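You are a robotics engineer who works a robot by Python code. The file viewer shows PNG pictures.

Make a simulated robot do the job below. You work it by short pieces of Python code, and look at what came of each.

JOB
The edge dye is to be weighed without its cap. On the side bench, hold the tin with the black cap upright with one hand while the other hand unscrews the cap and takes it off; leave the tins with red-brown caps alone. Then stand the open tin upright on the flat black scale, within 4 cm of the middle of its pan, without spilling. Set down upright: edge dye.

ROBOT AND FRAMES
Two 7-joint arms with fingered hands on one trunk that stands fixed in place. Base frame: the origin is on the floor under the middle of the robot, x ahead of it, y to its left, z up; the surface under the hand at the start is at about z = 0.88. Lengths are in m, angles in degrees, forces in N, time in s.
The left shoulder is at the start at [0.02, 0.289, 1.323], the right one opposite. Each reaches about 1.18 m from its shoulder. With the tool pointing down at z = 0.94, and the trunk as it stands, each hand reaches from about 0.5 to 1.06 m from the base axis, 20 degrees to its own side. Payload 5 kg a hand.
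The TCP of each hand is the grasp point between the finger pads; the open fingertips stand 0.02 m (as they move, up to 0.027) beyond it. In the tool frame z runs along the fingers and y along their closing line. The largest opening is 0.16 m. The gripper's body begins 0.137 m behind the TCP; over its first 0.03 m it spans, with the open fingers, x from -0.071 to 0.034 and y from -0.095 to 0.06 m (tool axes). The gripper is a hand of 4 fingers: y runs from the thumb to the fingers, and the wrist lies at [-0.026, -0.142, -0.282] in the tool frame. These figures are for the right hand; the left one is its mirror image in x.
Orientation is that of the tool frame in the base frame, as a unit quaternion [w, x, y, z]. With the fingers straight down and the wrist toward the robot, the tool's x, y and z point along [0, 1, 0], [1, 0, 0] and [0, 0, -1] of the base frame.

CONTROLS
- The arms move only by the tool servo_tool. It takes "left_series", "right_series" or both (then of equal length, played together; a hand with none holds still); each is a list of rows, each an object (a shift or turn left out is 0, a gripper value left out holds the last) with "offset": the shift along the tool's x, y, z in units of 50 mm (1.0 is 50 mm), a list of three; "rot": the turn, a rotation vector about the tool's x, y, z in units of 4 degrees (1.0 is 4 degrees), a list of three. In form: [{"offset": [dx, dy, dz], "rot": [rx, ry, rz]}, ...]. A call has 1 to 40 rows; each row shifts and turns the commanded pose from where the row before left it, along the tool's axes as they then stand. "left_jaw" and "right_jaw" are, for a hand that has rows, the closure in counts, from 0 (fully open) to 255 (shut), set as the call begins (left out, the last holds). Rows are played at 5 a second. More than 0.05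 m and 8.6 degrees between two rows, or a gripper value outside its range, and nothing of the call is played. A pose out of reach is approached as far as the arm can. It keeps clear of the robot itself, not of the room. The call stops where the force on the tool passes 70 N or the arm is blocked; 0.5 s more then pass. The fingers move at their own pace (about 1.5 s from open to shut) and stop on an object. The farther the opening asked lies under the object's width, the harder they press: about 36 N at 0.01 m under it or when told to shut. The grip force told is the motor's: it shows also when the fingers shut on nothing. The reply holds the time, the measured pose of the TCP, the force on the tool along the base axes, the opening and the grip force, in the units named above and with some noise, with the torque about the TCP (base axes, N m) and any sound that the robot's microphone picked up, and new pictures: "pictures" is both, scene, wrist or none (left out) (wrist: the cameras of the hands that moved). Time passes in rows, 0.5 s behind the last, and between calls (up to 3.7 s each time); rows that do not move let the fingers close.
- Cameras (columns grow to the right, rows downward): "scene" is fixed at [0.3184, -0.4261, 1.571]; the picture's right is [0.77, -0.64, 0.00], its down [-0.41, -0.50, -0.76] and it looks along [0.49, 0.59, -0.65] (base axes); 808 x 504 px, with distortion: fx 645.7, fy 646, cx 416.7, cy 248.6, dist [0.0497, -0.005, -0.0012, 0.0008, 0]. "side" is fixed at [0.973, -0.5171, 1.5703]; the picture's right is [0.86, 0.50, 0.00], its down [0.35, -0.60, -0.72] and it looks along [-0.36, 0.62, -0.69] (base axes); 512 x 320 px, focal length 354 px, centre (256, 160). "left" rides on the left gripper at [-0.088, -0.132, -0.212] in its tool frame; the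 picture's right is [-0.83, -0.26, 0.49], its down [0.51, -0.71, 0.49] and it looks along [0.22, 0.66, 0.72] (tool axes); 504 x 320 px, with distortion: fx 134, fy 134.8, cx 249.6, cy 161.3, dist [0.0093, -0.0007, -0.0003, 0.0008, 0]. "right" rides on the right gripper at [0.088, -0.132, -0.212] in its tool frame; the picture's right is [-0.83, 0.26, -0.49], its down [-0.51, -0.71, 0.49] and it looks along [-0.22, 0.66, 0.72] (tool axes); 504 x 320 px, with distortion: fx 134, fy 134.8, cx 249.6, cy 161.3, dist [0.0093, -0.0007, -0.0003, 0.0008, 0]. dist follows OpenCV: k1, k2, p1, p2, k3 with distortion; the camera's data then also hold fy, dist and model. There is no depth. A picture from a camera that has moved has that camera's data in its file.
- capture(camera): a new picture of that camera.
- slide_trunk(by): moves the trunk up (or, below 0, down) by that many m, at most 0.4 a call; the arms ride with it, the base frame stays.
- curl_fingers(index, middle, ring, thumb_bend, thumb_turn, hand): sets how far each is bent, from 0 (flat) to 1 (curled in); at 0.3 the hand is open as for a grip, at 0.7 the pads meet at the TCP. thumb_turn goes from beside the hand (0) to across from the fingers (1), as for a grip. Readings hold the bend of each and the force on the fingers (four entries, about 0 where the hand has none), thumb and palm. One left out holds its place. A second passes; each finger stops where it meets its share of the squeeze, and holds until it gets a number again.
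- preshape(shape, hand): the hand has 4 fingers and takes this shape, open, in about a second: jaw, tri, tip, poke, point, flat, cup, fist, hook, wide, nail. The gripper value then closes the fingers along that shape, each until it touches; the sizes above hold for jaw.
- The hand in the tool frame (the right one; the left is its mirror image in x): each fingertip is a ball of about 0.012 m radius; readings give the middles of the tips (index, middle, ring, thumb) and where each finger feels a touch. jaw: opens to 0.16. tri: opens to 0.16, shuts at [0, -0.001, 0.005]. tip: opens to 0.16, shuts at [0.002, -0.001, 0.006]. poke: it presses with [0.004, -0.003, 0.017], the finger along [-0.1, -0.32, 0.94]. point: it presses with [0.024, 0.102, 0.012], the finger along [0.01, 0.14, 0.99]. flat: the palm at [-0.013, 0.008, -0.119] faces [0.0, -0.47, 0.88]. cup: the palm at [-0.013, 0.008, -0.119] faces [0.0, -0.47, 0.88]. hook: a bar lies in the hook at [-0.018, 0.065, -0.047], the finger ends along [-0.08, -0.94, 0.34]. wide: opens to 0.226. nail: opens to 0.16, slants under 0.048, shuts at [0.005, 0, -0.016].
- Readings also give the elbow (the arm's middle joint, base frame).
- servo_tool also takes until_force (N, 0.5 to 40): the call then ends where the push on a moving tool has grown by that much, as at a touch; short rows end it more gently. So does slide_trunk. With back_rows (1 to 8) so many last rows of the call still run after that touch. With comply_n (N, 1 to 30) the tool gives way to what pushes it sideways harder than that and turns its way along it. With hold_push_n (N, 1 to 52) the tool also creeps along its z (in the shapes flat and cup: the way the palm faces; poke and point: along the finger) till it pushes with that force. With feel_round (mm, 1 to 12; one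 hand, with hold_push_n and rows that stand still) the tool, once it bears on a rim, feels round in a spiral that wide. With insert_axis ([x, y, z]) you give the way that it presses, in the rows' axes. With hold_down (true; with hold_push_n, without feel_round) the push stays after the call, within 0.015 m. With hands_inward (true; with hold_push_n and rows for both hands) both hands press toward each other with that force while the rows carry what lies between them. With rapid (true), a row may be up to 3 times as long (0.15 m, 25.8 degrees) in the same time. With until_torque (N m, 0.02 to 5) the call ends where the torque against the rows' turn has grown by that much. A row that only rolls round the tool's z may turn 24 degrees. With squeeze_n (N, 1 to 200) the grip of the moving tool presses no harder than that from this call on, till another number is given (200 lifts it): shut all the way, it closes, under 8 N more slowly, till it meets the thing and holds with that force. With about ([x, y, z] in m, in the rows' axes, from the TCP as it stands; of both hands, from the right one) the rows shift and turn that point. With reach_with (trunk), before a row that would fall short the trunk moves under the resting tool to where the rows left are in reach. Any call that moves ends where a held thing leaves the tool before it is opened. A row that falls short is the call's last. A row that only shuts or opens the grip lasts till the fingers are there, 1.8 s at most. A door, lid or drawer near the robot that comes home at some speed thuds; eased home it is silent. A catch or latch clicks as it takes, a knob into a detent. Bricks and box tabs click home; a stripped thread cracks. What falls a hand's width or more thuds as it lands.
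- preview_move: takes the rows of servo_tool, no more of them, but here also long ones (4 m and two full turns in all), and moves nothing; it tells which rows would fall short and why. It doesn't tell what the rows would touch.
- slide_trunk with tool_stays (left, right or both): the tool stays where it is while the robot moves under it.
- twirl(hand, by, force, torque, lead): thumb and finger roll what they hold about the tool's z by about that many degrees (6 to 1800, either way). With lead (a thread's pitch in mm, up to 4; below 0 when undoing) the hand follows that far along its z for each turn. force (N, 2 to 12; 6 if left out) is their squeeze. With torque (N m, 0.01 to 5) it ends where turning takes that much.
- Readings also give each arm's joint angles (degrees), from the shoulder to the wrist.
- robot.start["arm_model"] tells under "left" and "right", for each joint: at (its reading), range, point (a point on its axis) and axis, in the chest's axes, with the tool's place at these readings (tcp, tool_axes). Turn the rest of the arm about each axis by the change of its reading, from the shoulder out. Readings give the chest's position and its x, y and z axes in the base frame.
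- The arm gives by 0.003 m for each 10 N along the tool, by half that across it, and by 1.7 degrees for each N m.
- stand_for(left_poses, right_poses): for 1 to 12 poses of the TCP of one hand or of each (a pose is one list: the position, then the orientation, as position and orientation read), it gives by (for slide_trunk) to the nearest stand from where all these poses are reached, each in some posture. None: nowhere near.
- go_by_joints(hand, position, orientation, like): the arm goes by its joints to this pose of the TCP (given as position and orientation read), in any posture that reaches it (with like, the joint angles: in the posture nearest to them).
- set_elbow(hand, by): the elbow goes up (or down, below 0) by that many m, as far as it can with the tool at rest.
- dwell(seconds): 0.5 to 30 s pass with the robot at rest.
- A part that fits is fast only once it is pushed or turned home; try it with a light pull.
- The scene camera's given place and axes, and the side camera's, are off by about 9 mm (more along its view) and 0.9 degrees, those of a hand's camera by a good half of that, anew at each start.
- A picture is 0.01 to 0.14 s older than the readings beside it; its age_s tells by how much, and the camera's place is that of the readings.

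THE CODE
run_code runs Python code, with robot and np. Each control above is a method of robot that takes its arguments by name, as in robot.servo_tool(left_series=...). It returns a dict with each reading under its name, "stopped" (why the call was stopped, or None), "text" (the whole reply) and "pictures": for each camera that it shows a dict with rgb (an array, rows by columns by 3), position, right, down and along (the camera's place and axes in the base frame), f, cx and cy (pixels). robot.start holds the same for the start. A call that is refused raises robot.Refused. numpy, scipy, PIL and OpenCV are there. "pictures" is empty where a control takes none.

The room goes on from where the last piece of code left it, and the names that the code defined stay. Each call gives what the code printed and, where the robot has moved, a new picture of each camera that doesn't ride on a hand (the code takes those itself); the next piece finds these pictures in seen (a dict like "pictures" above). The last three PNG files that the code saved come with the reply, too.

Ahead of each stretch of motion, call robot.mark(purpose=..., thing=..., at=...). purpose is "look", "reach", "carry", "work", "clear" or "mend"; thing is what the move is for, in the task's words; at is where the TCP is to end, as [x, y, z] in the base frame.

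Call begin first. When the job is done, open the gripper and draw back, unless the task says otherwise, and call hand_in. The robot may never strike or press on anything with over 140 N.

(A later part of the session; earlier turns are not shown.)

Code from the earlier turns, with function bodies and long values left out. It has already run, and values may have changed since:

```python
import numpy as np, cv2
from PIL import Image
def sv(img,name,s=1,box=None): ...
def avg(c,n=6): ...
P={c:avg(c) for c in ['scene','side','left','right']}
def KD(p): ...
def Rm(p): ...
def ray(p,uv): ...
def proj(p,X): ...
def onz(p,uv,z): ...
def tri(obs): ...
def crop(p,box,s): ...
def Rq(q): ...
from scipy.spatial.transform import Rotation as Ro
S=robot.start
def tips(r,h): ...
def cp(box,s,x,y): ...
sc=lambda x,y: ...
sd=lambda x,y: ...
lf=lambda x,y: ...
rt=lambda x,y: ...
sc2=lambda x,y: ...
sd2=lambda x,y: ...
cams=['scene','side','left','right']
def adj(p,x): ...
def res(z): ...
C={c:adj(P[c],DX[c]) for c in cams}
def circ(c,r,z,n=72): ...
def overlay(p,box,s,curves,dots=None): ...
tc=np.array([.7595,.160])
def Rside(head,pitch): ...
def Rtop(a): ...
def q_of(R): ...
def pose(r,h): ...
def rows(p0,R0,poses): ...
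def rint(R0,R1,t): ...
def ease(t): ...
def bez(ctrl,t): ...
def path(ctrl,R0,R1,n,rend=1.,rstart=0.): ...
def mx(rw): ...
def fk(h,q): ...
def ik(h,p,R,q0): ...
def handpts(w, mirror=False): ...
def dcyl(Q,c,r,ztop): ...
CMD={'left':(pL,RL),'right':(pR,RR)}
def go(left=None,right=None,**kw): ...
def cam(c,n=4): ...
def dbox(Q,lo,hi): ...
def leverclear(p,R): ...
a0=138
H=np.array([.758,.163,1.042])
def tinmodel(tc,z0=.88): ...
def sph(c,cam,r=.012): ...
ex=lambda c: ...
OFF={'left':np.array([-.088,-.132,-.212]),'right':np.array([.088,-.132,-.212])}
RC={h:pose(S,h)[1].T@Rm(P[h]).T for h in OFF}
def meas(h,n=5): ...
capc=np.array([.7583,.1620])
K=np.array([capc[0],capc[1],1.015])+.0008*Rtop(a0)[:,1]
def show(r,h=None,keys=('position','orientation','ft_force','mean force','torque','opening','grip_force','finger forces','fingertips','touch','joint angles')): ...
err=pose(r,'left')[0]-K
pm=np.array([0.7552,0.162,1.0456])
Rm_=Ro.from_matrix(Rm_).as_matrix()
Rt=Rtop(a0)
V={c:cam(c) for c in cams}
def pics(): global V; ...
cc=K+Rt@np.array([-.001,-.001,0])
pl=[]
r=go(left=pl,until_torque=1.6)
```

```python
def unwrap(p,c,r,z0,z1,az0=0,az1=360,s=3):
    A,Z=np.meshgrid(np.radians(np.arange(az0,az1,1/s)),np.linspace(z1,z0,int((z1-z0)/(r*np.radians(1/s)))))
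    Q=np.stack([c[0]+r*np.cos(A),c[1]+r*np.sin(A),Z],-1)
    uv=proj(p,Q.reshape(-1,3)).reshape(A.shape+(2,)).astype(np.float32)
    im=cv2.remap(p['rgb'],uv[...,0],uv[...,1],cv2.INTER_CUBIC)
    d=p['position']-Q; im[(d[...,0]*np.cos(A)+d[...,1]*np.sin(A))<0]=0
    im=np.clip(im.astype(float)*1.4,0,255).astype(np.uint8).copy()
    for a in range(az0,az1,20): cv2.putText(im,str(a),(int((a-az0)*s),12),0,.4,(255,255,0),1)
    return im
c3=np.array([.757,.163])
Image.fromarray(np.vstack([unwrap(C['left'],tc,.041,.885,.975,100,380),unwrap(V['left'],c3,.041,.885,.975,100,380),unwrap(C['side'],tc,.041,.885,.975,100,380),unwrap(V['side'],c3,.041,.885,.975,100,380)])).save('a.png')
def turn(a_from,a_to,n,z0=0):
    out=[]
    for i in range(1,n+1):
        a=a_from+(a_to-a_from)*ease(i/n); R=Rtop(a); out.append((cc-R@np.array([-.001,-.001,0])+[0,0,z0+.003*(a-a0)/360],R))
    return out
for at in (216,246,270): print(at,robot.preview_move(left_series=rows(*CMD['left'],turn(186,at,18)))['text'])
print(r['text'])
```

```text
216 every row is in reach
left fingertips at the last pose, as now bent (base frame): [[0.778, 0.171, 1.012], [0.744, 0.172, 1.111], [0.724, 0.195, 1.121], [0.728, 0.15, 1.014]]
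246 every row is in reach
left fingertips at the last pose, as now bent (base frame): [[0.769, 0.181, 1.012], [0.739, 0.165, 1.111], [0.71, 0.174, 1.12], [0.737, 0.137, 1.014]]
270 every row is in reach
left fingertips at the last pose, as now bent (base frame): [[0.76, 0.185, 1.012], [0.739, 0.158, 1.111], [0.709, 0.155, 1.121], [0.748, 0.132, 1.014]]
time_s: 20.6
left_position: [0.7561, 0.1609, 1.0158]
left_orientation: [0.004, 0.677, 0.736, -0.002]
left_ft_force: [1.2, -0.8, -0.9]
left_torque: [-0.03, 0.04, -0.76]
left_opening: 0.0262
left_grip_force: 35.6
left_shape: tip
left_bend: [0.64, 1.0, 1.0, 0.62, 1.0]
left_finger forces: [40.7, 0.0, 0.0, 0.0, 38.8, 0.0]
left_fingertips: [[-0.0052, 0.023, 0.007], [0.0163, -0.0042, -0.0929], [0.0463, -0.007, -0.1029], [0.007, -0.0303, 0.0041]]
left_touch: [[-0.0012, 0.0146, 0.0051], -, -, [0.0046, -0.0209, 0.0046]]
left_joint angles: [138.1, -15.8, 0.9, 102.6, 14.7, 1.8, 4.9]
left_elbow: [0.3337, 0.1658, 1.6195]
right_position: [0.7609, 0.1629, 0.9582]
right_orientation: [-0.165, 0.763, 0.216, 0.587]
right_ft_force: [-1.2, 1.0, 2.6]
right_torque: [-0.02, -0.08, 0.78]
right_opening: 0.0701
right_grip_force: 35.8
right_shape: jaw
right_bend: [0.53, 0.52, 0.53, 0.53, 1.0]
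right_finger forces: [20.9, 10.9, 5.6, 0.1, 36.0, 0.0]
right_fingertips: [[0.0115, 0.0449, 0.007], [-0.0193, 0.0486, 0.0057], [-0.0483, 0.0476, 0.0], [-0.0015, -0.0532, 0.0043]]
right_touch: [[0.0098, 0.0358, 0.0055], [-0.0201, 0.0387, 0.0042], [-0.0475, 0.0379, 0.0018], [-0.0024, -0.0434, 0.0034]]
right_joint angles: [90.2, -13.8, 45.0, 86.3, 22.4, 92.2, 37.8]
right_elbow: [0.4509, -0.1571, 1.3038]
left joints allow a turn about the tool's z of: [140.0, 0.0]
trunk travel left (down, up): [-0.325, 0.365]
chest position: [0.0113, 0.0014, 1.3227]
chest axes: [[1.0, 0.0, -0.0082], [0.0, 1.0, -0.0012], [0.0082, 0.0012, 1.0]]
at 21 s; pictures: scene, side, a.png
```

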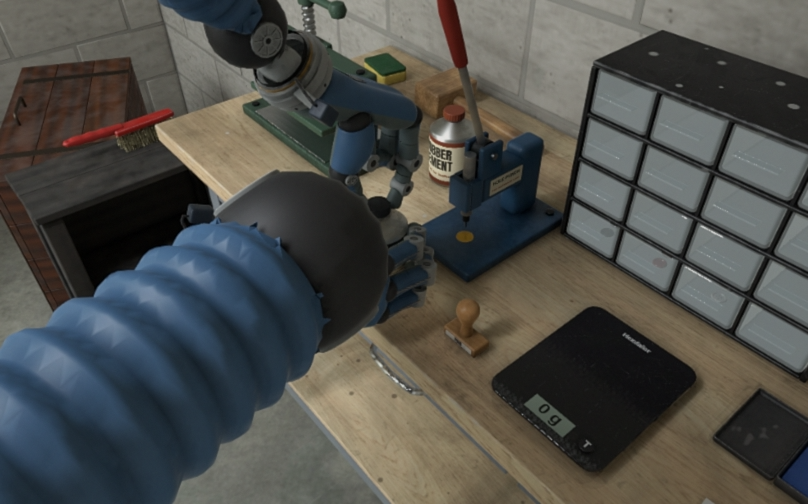

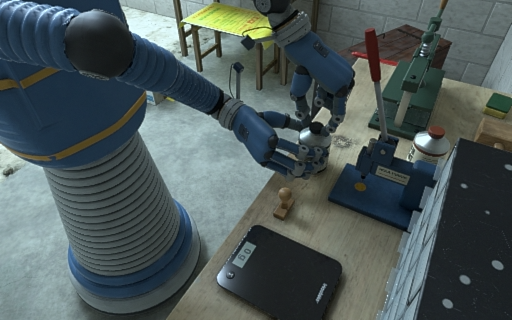

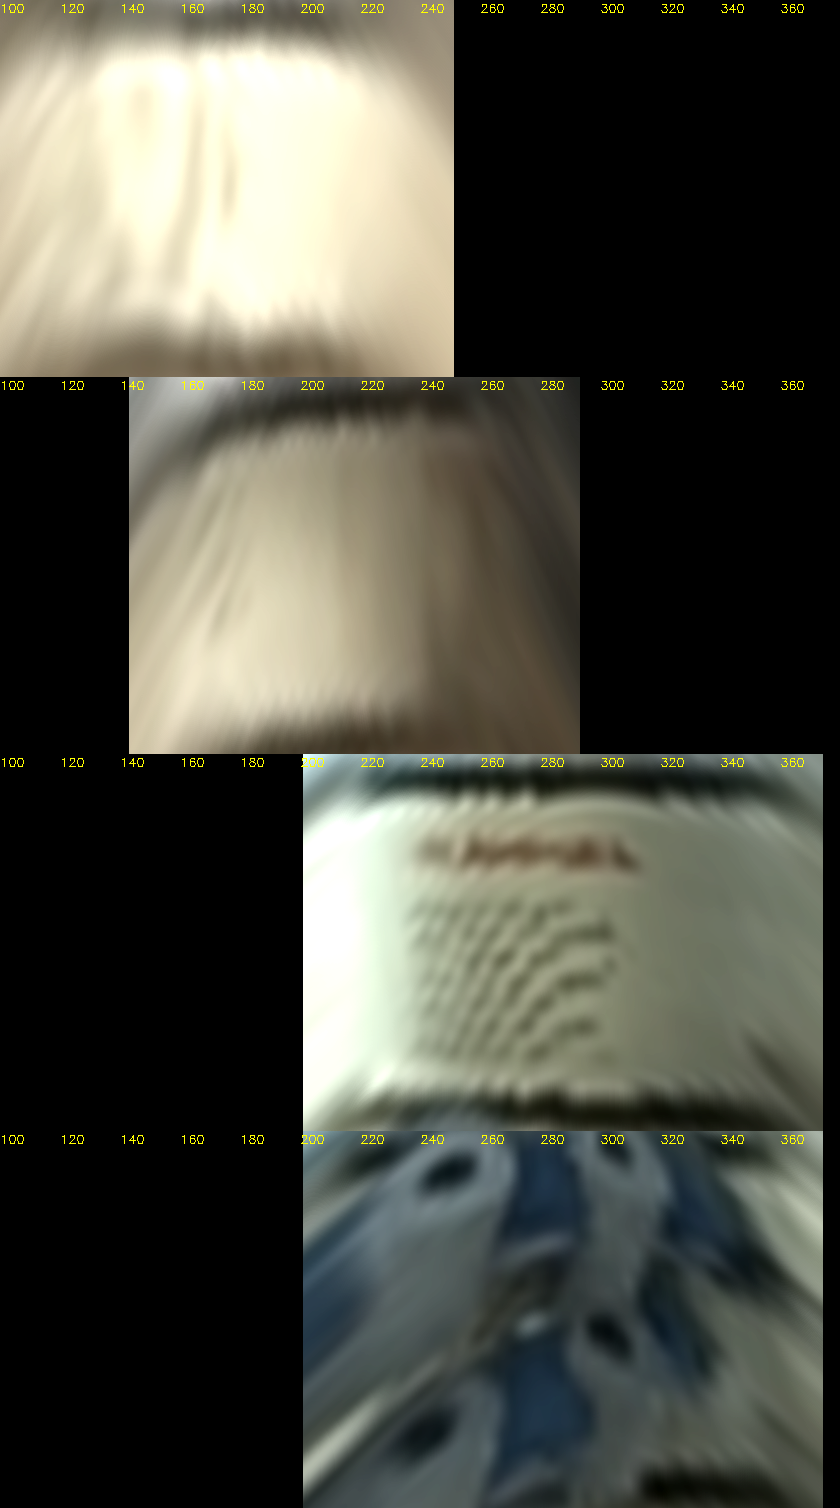

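```python
r=go(left=turn(186,232,12),until_torque=.9); show(r)
pics()
```

```text
t 26.9 stopped None
  left_position: [0.7567, 0.1618, 1.0174]
  left_orientation: [0.001, 0.326, 0.945, 0.003]
  left_ft_force: [3.3, 0.0, 0.7]
  left_torque: [0.04, -0.07, -0.05]
  left_opening: 0.0268
  left_grip_force: 36.0
  left_finger forces: [36.0, 0.0, 0.0, 0.1, 33.6, 0.2]
  left_fingertips: [[-0.0017, 0.0245, 0.0069], [0.0147, -0.002, -0.0933], [0.0461, -0.0058, -0.1036], [-0.0009, -0.0283, 0.0047]]
  left_touch: [[-0.0019, 0.0173, 0.0066], -, -, [0.0, -0.0191, 0.004]]
  left_joint angles: [130.2, -5.9, 23.3, 90.5, 109.2, 52.8, -57.7]
  right_position: [0.7606, 0.1615, 0.9581]
  right_orientation: [-0.158, 0.765, 0.207, 0.589]
  right_ft_force: [-3.0, -0.8, 1.8]
  right_torque: [-0.11, -0.03, 0.02]
  right_opening: 0.0696
  right_grip_force: 36.4
  right_finger forces: [20.3, 9.7, 6.0, 0.0, 37.4, 0.0]
  right_fingertips: [[0.0098, 0.0447, 0.0069], [-0.0193, 0.0476, 0.0047], [-0.0491, 0.0464, 0.0001], [-0.0003, -0.0545, 0.0051]]
  right_touch: [[0.0084, 0.0365, 0.0058], [-0.0199, 0.0381, 0.0029], [-0.0481, 0.0366, 0.0021], [-0.0015, -0.0443, 0.0023]]
  right_joint angles: [89.7, -14.3, 45.3, 85.5, 23.3, 93.1, 37.5]
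  left joints allow a turn about the tool's z of: [190.0, -90.0]
at 27 s; pictures: scene, side, a.png, b.png
```

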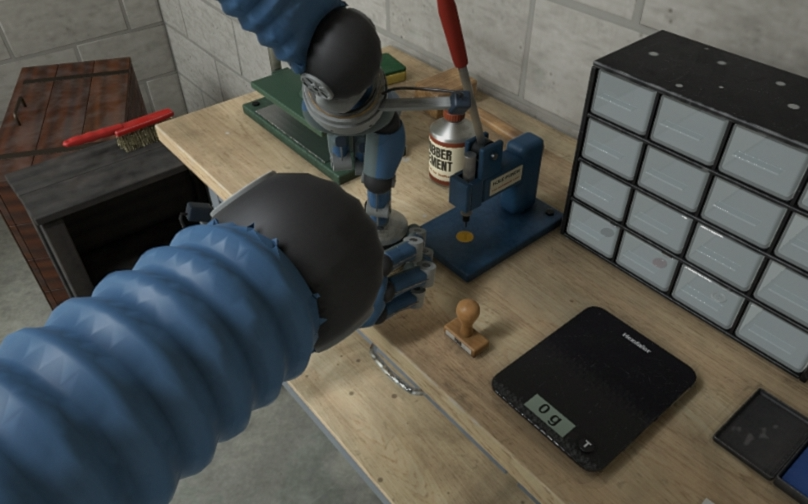

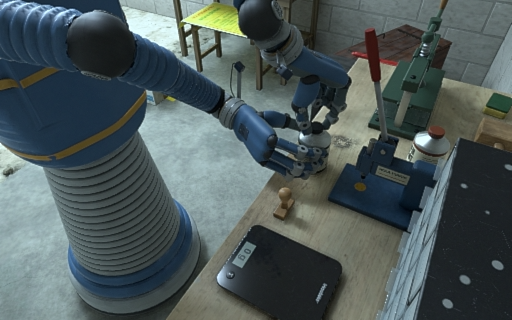

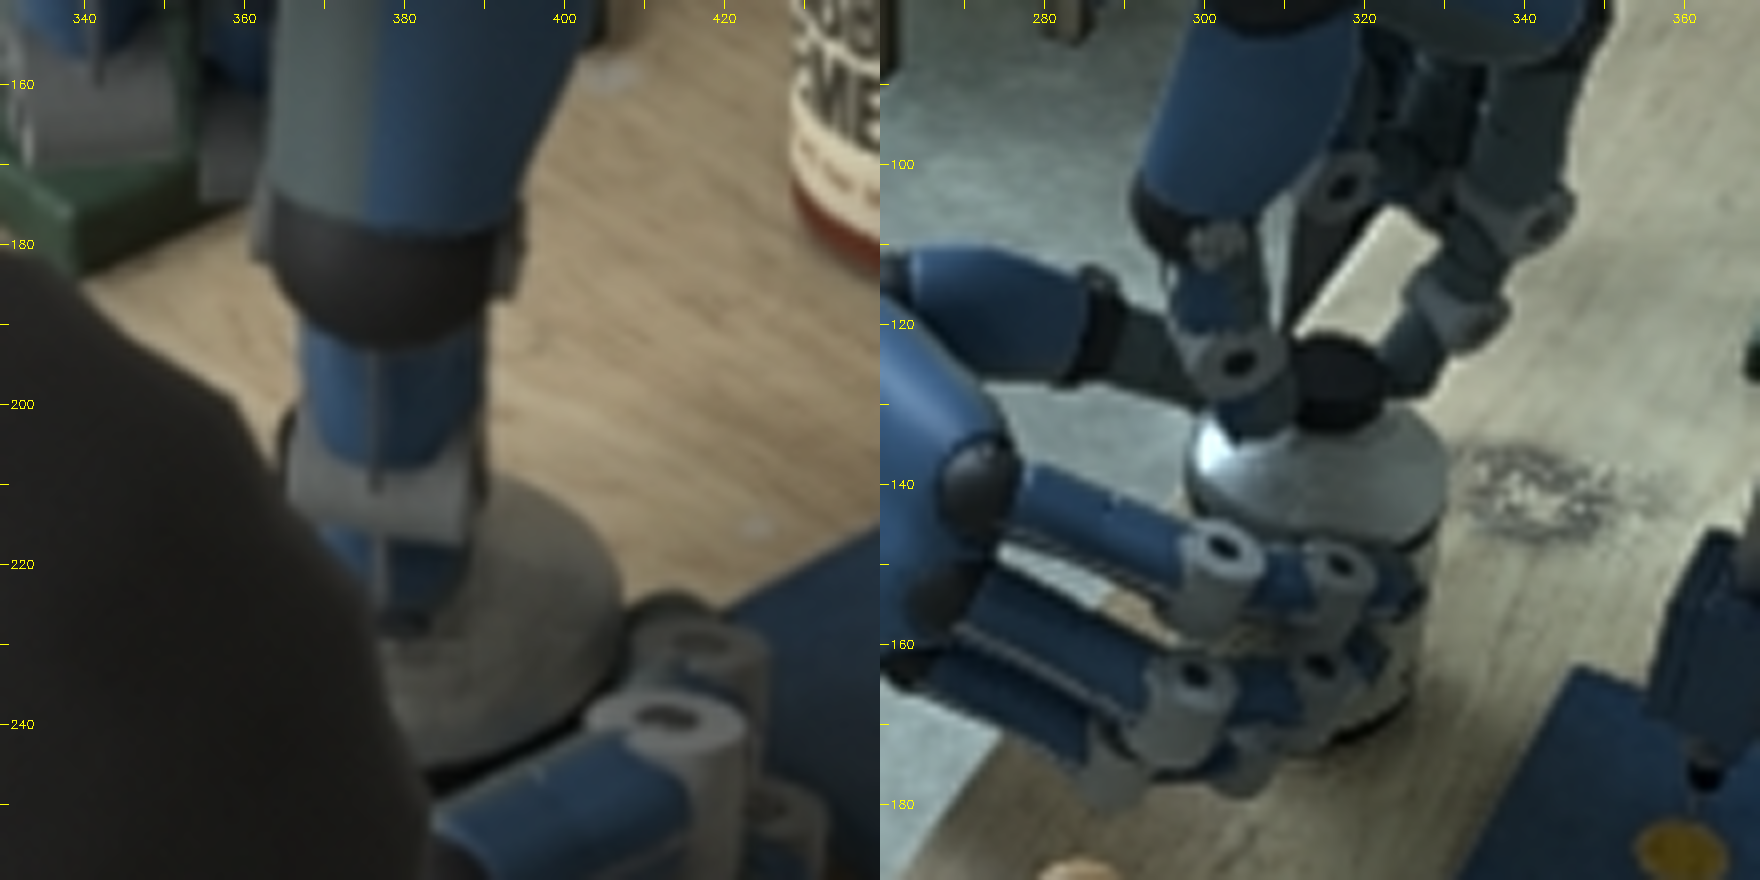

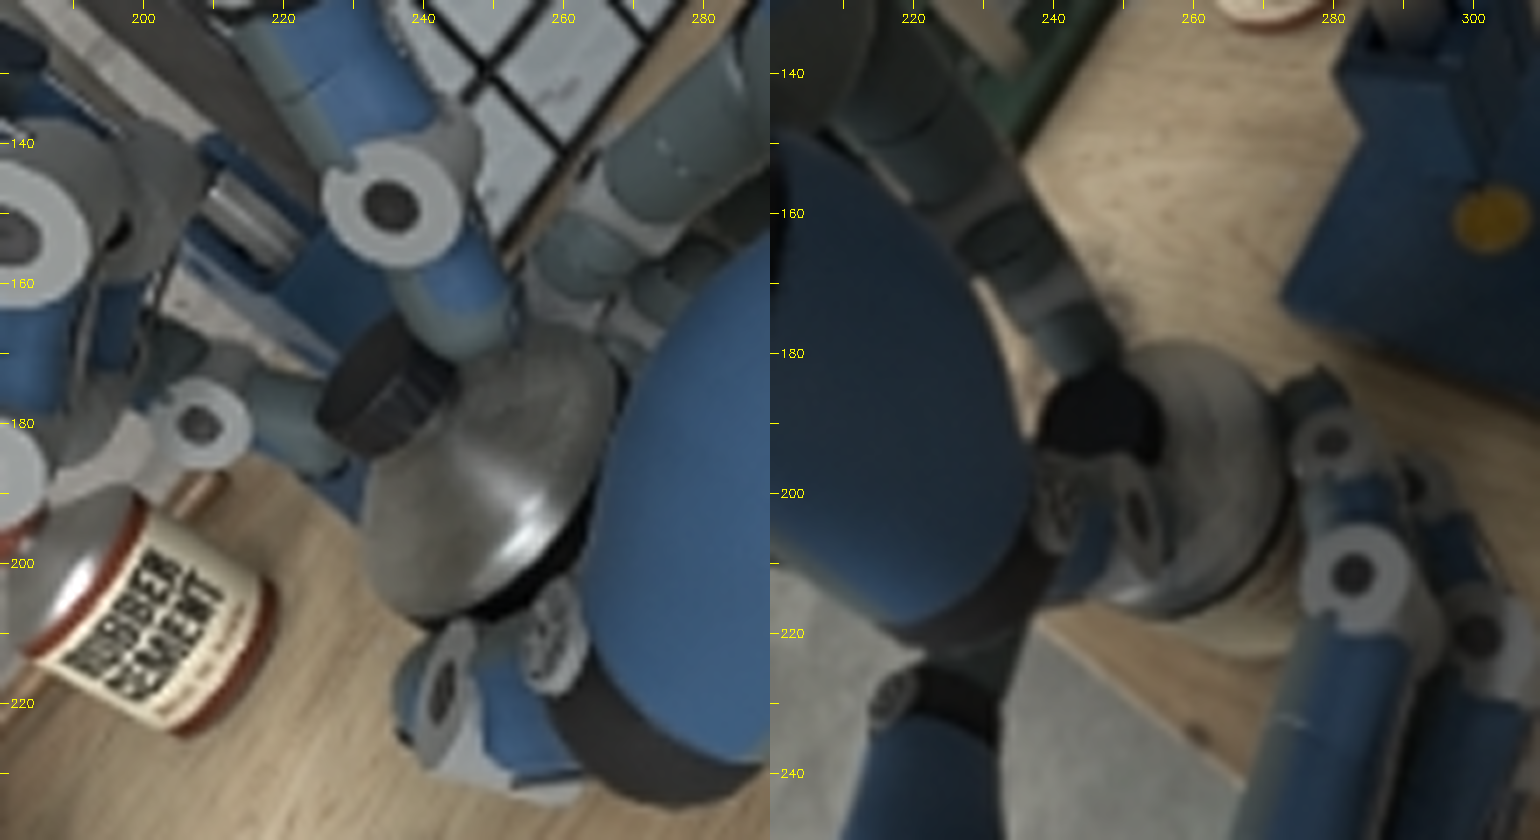

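```python
robot.mark(purpose='work',thing='black cap',at=[.757,.162,1.021])
r=robot.twirl(hand='left',by=-400,lead=-3,force=7); show(r)
pics()
```

```text
t 56.9 stopped it has come off its thread and is still held
  left_position: [0.7591, 0.1673, 1.0243]
  left_orientation: [-0.001, -0.396, 0.918, 0.003]
  left_ft_force: [0.9, -0.7, -0.4]
  left_torque: [0.0, 0.02, 0.0]
  left_opening: 0.0258
  left_grip_force: 6.9
  left_finger forces: [6.2, 0.0, 0.0, 0.0, 5.8, 0.1]
  left_fingertips: [[-0.0032, 0.0231, 0.0066], [0.0149, -0.0049, -0.0923], [0.046, -0.0074, -0.1036], [-0.0011, -0.029, 0.0043]]
  left_touch: [[0.0016, 0.0148, 0.0058], -, -, [0.0048, -0.0189, 0.0038]]
  left_joint angles: [103.2, -11.5, 21.8, 30.0, -33.4, -109.0, 157.9]
  right_position: [0.7615, 0.1627, 0.9567]
  right_orientation: [-0.157, 0.766, 0.206, 0.588]
  right_ft_force: [0.5, 0.7, 0.1]
  right_torque: [-0.05, 0.03, 0.0]
  right_opening: 0.0697
  right_grip_force: 36.2
  right_finger forces: [21.3, 9.5, 6.2, 0.1, 37.1, 0.0]
  right_fingertips: [[0.011, 0.0439, 0.0059], [-0.0193, 0.0476, 0.0047], [-0.0481, 0.0456, 0.0004], [-0.0003, -0.0545, 0.0051]]
  right_touch: [[0.0102, 0.0359, 0.0043], [-0.0198, 0.0376, 0.0027], [-0.0477, 0.0365, 0.0022], [-0.0011, -0.044, 0.003]]
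  right_joint angles: [89.8, -14.3, 45.4, 85.4, 23.4, 93.0, 37.4]
  fingers rolled: -215.0
  strokes: 2
  stopped: it has come off its thread and is still held
at 57 s; pictures: scene, side, a.png, b.png
```

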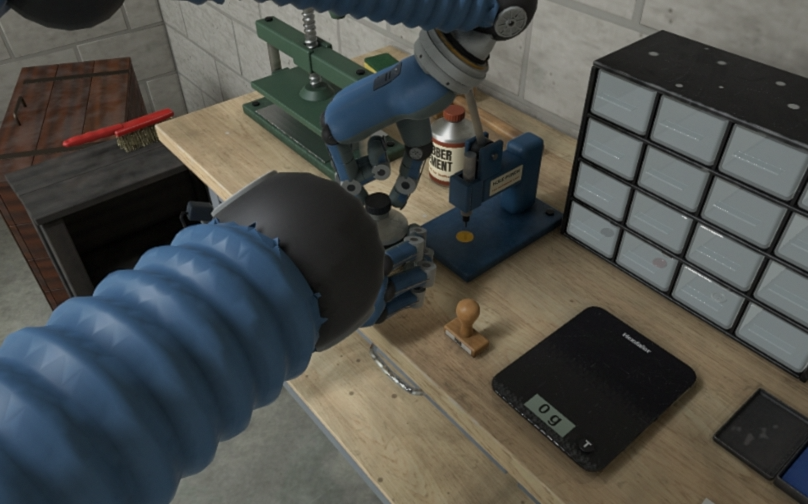

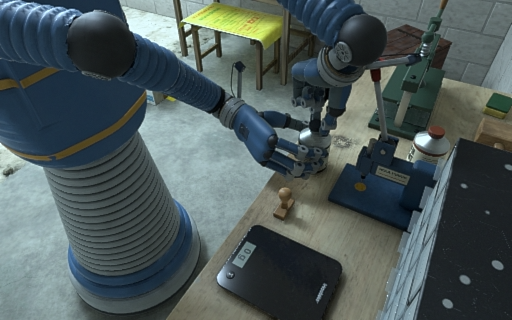

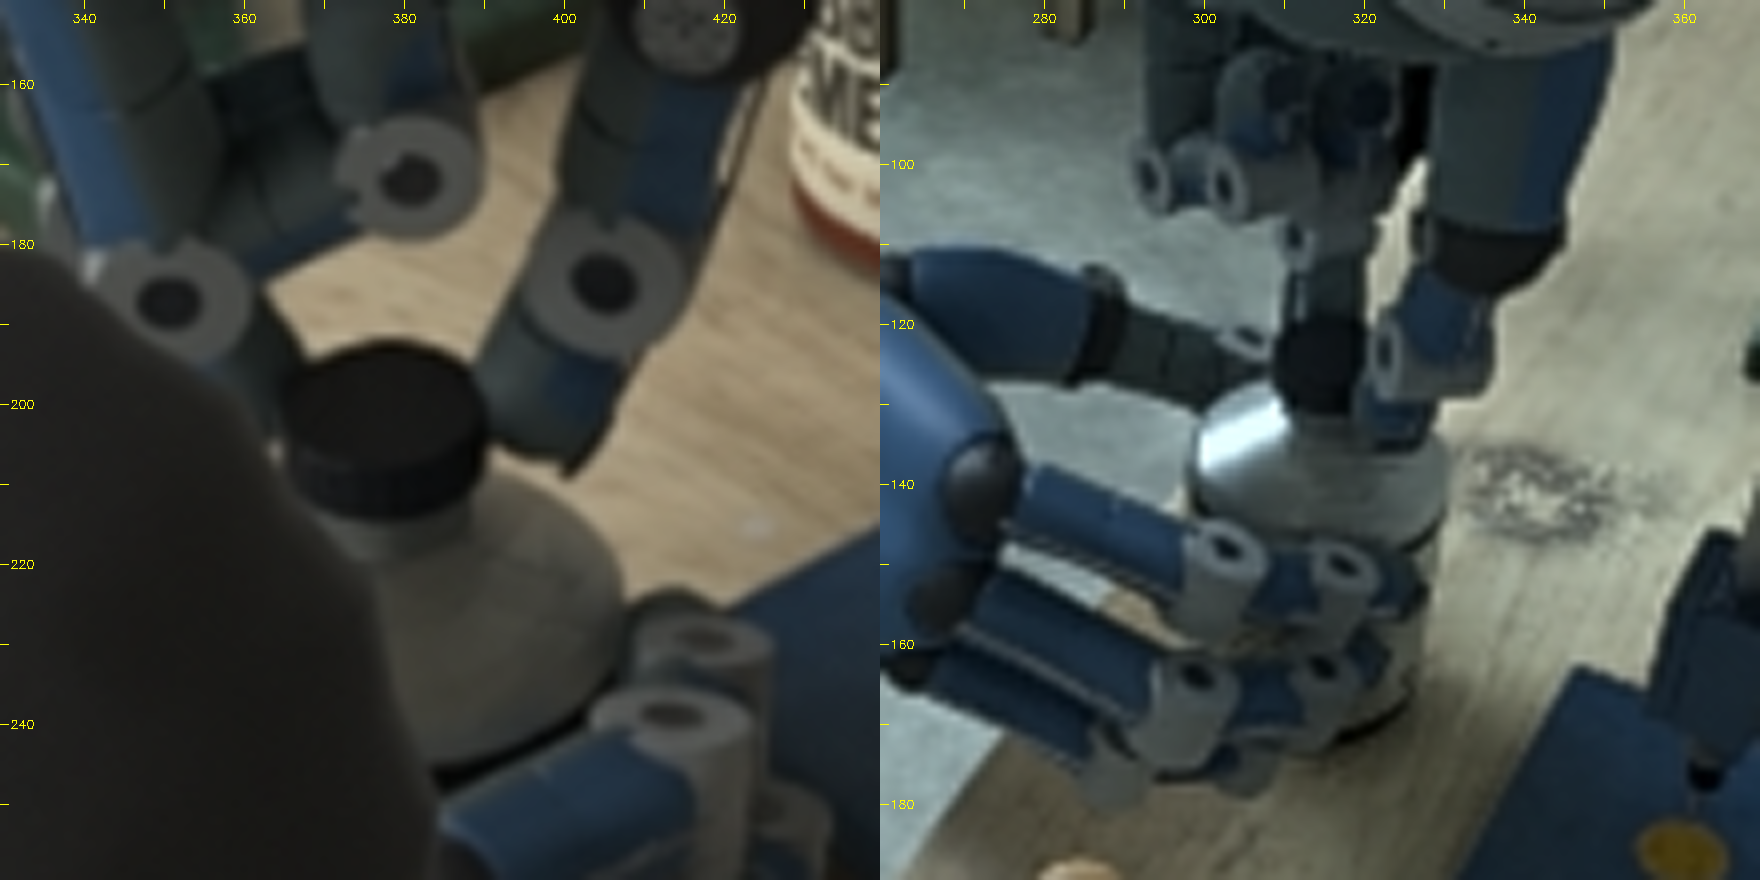

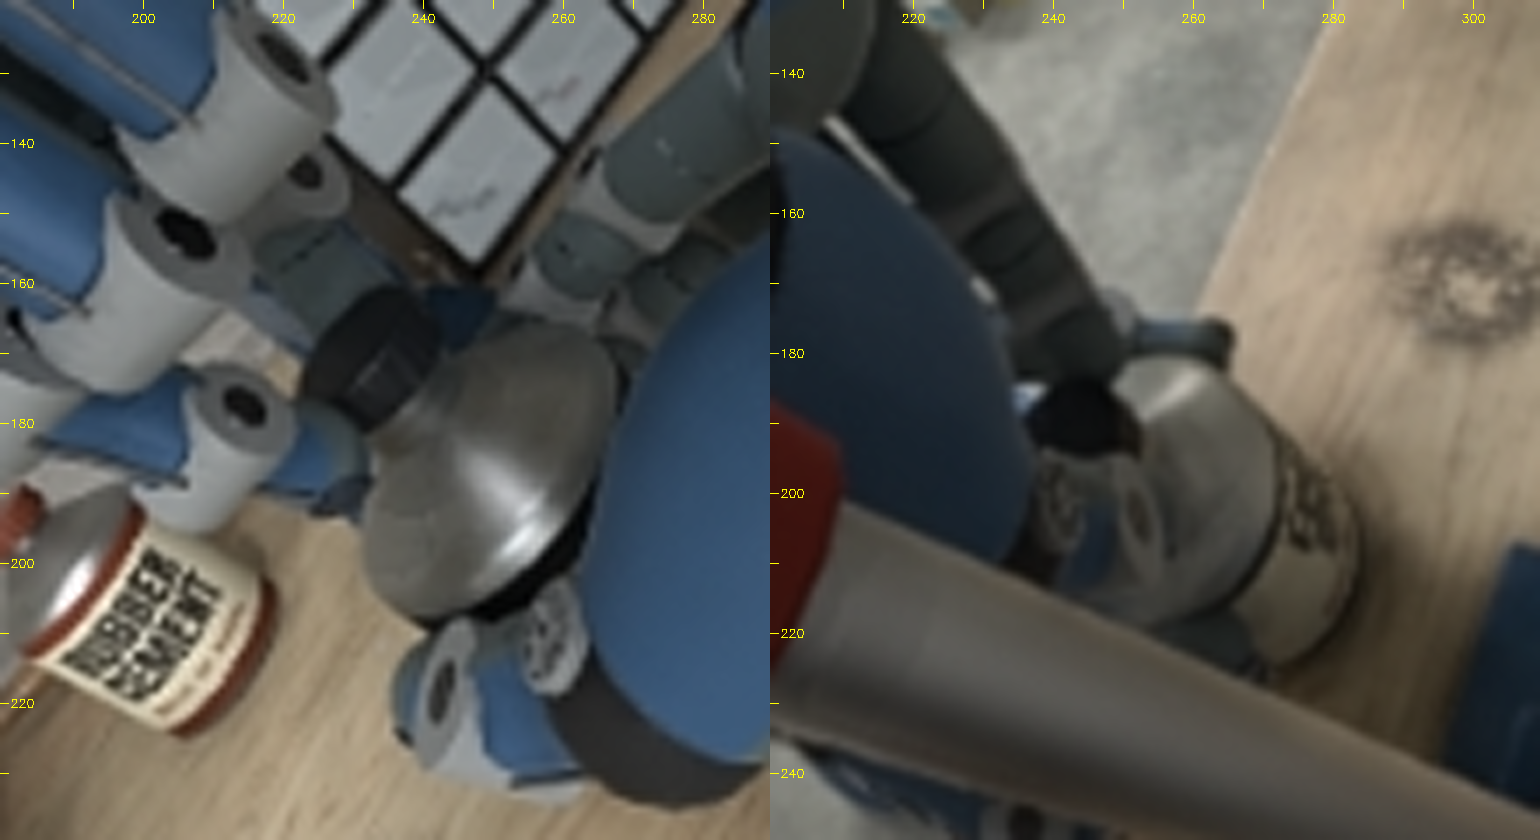

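```python
print(r['text'])
Image.fromarray(np.hstack([crop(C['side'],(290,0,420,160),6),crop(V['side'],(290,0,420,160),6)])).save('a.png')
Image.fromarray(np.hstack([crop(C['scene'],(400,0,560,200),5),crop(V['scene'],(400,0,560,200),5)])).save('b.png')
sv(np.vstack([V['left']['rgb'],V['right']['rgb']]),'c.png',2)
```

```text
time_s: 56.9
left_position: [0.7591, 0.1673, 1.0243]
left_orientation: [-0.001, -0.396, 0.918, 0.003]
left_ft_force: [0.9, -0.7, -0.4]
left_torque: [0.0, 0.02, 0.0]
left_opening: 0.0258
left_grip_force: 6.9
left_shape: tip
left_bend: [0.63, 1.0, 1.0, 0.62, 1.0]
left_finger forces: [6.2, 0.0, 0.0, 0.0, 5.8, 0.1]
left_fingertips: [[-0.0032, 0.0231, 0.0066], [0.0149, -0.0049, -0.0923], [0.046, -0.0074, -0.1036], [-0.0011, -0.029, 0.0043]]
left_touch: [[0.0016, 0.0148, 0.0058], -, -, [0.0048, -0.0189, 0.0038]]
left_joint angles: [103.2, -11.5, 21.8, 30.0, -33.4, -109.0, 157.9]
left_elbow: [0.4516, 0.1856, 1.3923]
right_position: [0.7615, 0.1627, 0.9567]
right_orientation: [-0.157, 0.766, 0.206, 0.588]
right_ft_force: [0.5, 0.7, 0.1]
right_torque: [-0.05, 0.03, 0.0]
right_opening: 0.0697
right_grip_force: 36.2
right_shape: jaw
right_bend: [0.54, 0.53, 0.53, 0.53, 1.0]
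right_finger forces: [21.3, 9.5, 6.2, 0.1, 37.1, 0.0]
right_fingertips: [[0.011, 0.0439, 0.0059], [-0.0193, 0.0476, 0.0047], [-0.0481, 0.0456, 0.0004], [-0.0003, -0.0545, 0.0051]]
right_touch: [[0.0102, 0.0359, 0.0043], [-0.0198, 0.0376, 0.0027], [-0.0477, 0.0365, 0.0022], [-0.0011, -0.044, 0.003]]
right_joint angles: [89.8, -14.3, 45.4, 85.4, 23.4, 93.0, 37.4]
right_elbow: [0.4476, -0.1543, 1.2989]
trunk travel left (down, up): [-0.326, 0.364]
chest position: [0.012, 0.0031, 1.3223]
chest axes: [[1.0, 0.0, -0.009], [0.0, 1.0, -0.0011], [0.009, 0.0011, 1.0]]
fingers rolled: -215.0
strokes: 2
stopped: it has come off its thread and is still held
at 57 s; pictures: a.png, b.png, c.png
```

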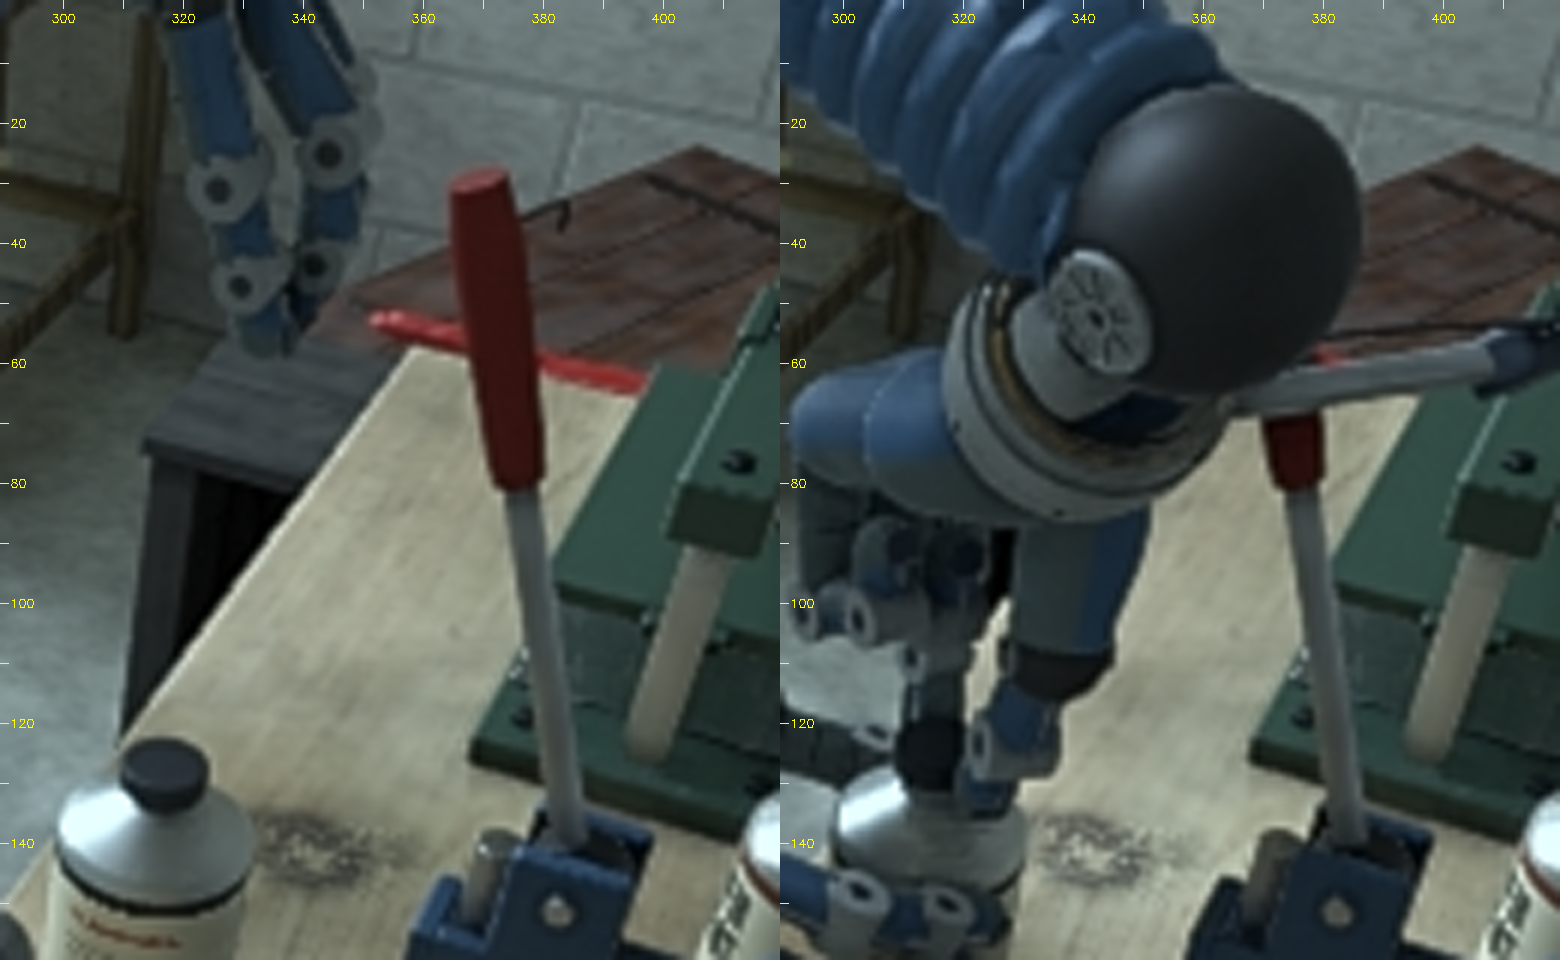

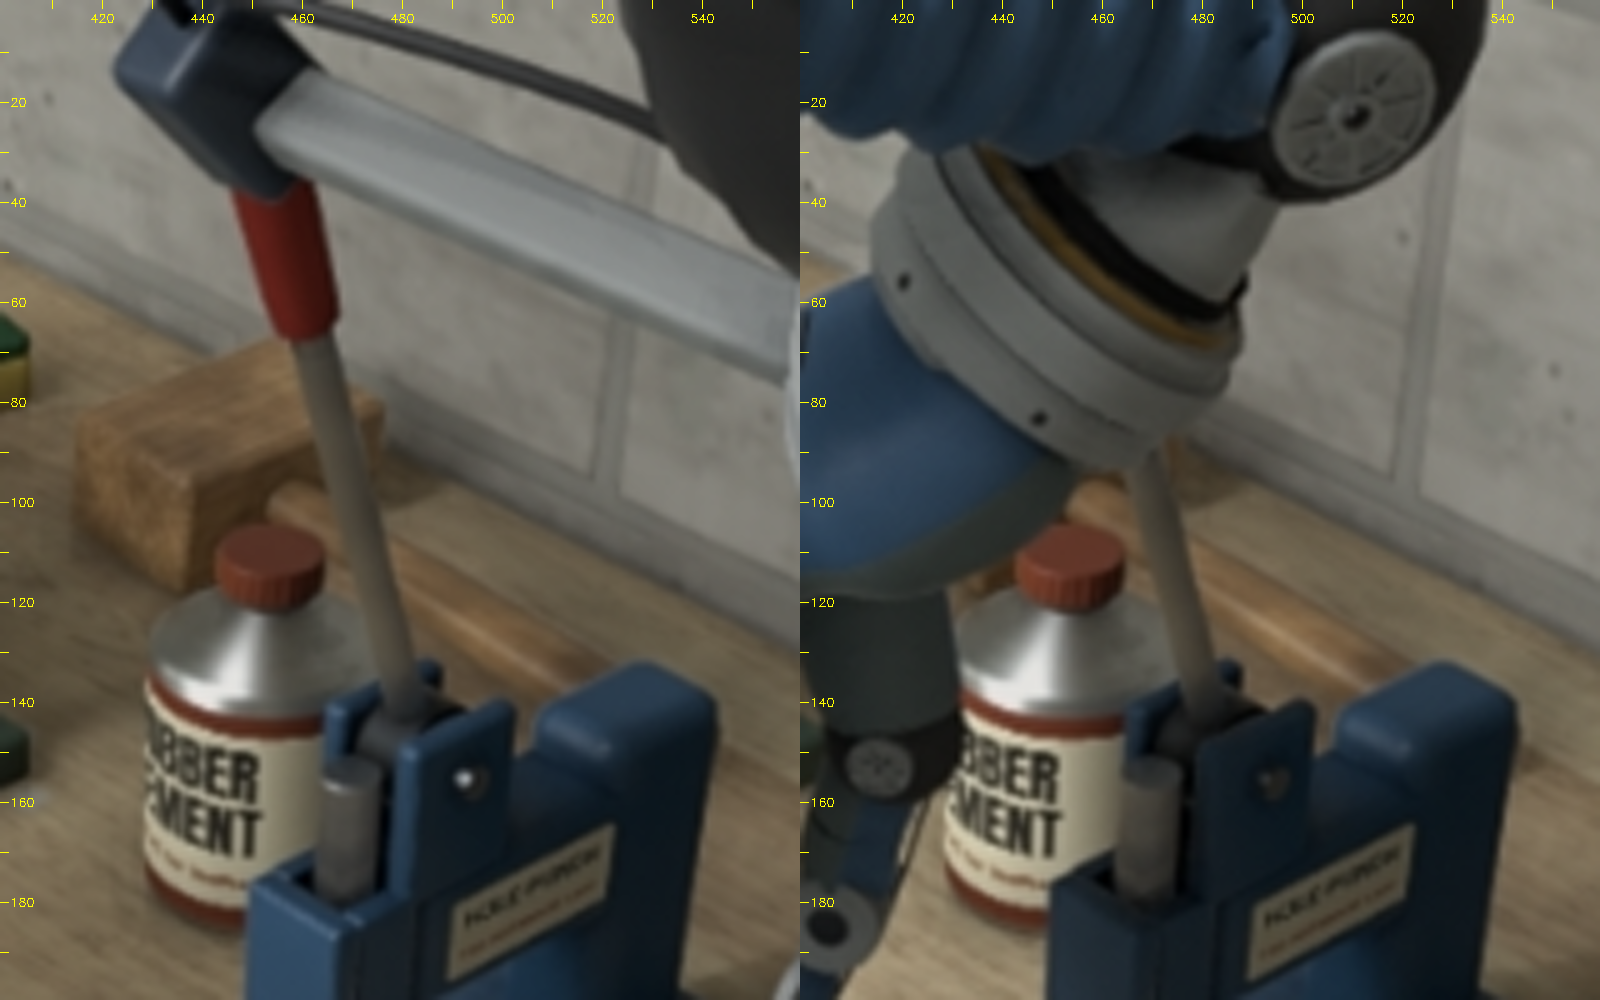

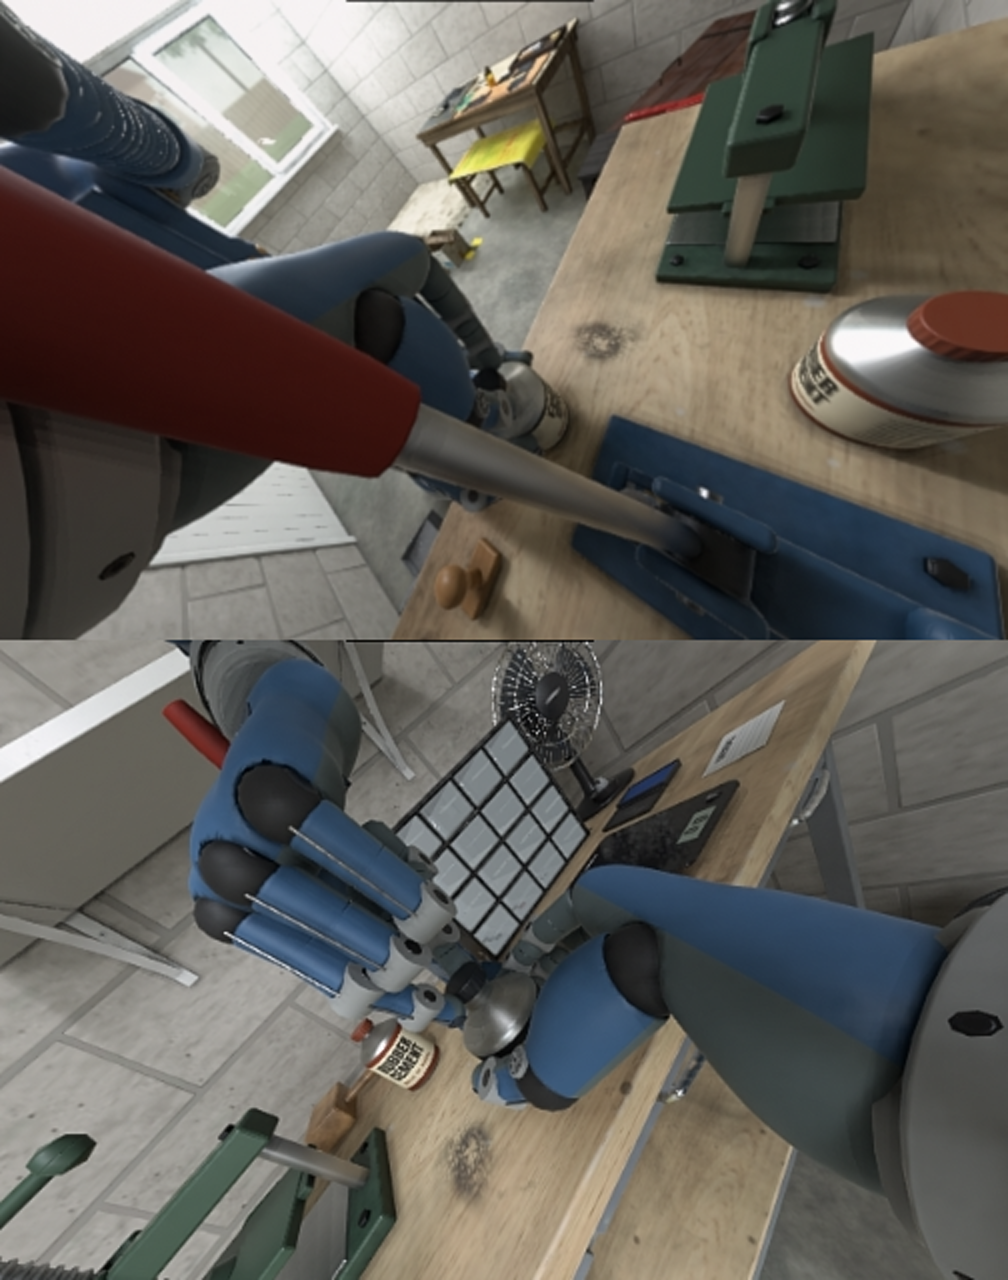

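```python
V={c:cam(c,8) for c in cams}
pLm,RLm=meas('left',8); pRm,RRm=meas('right',8); print(pLm,pose(r,'left')[0])
obs=dict(scene=(377.4,199.7),side=(315.3,123.2),right=(228.6,169.3))
Xc,e=tri([(V[c],uv) for c,uv in obs.items()]); print(Xc,e,'in tool',RLm.T@(Xc-pLm))
T=pLm+np.array(r['left_fingertips'])@RLm.T
tc3=np.array([.7562,.1632])
cur=[circ(tc3,.0415,.974),circ(Xc,.0178,Xc[2]),circ(Xc,.0178,Xc[2]-.013)]
ex=lambda c:cur+[sph(T[0],V[c]),sph(T[3],V[c])]
def br(p,g=.6):
    q=dict(p); q['rgb']=(255*(p['rgb']/255.)**g).astype(np.uint8); return q
Image.fromarray(np.hstack([overlay(br(V['scene']),(345,175,415,245),12,ex('scene')),overlay(br(V['side']),(293,107,335,149),20,ex('side'))])).save('a.png')
Image.fromarray(np.hstack([overlay(br(V['right']),(210,150,270,210),14,ex('right')),overlay(br(V['left']),(225,165,285,225),14,ex('left'))])).save('b.png')
```

```text
[0.7588 0.1676 1.0241] [0.7591 0.1673 1.0243]
[0.7539 0.1602 1.0243] [0.0007, 0.0002, 0.0006] in tool [ 0.0087 -0.0015 -0.0002]
at 57 s; pictures: a.png, b.png
```

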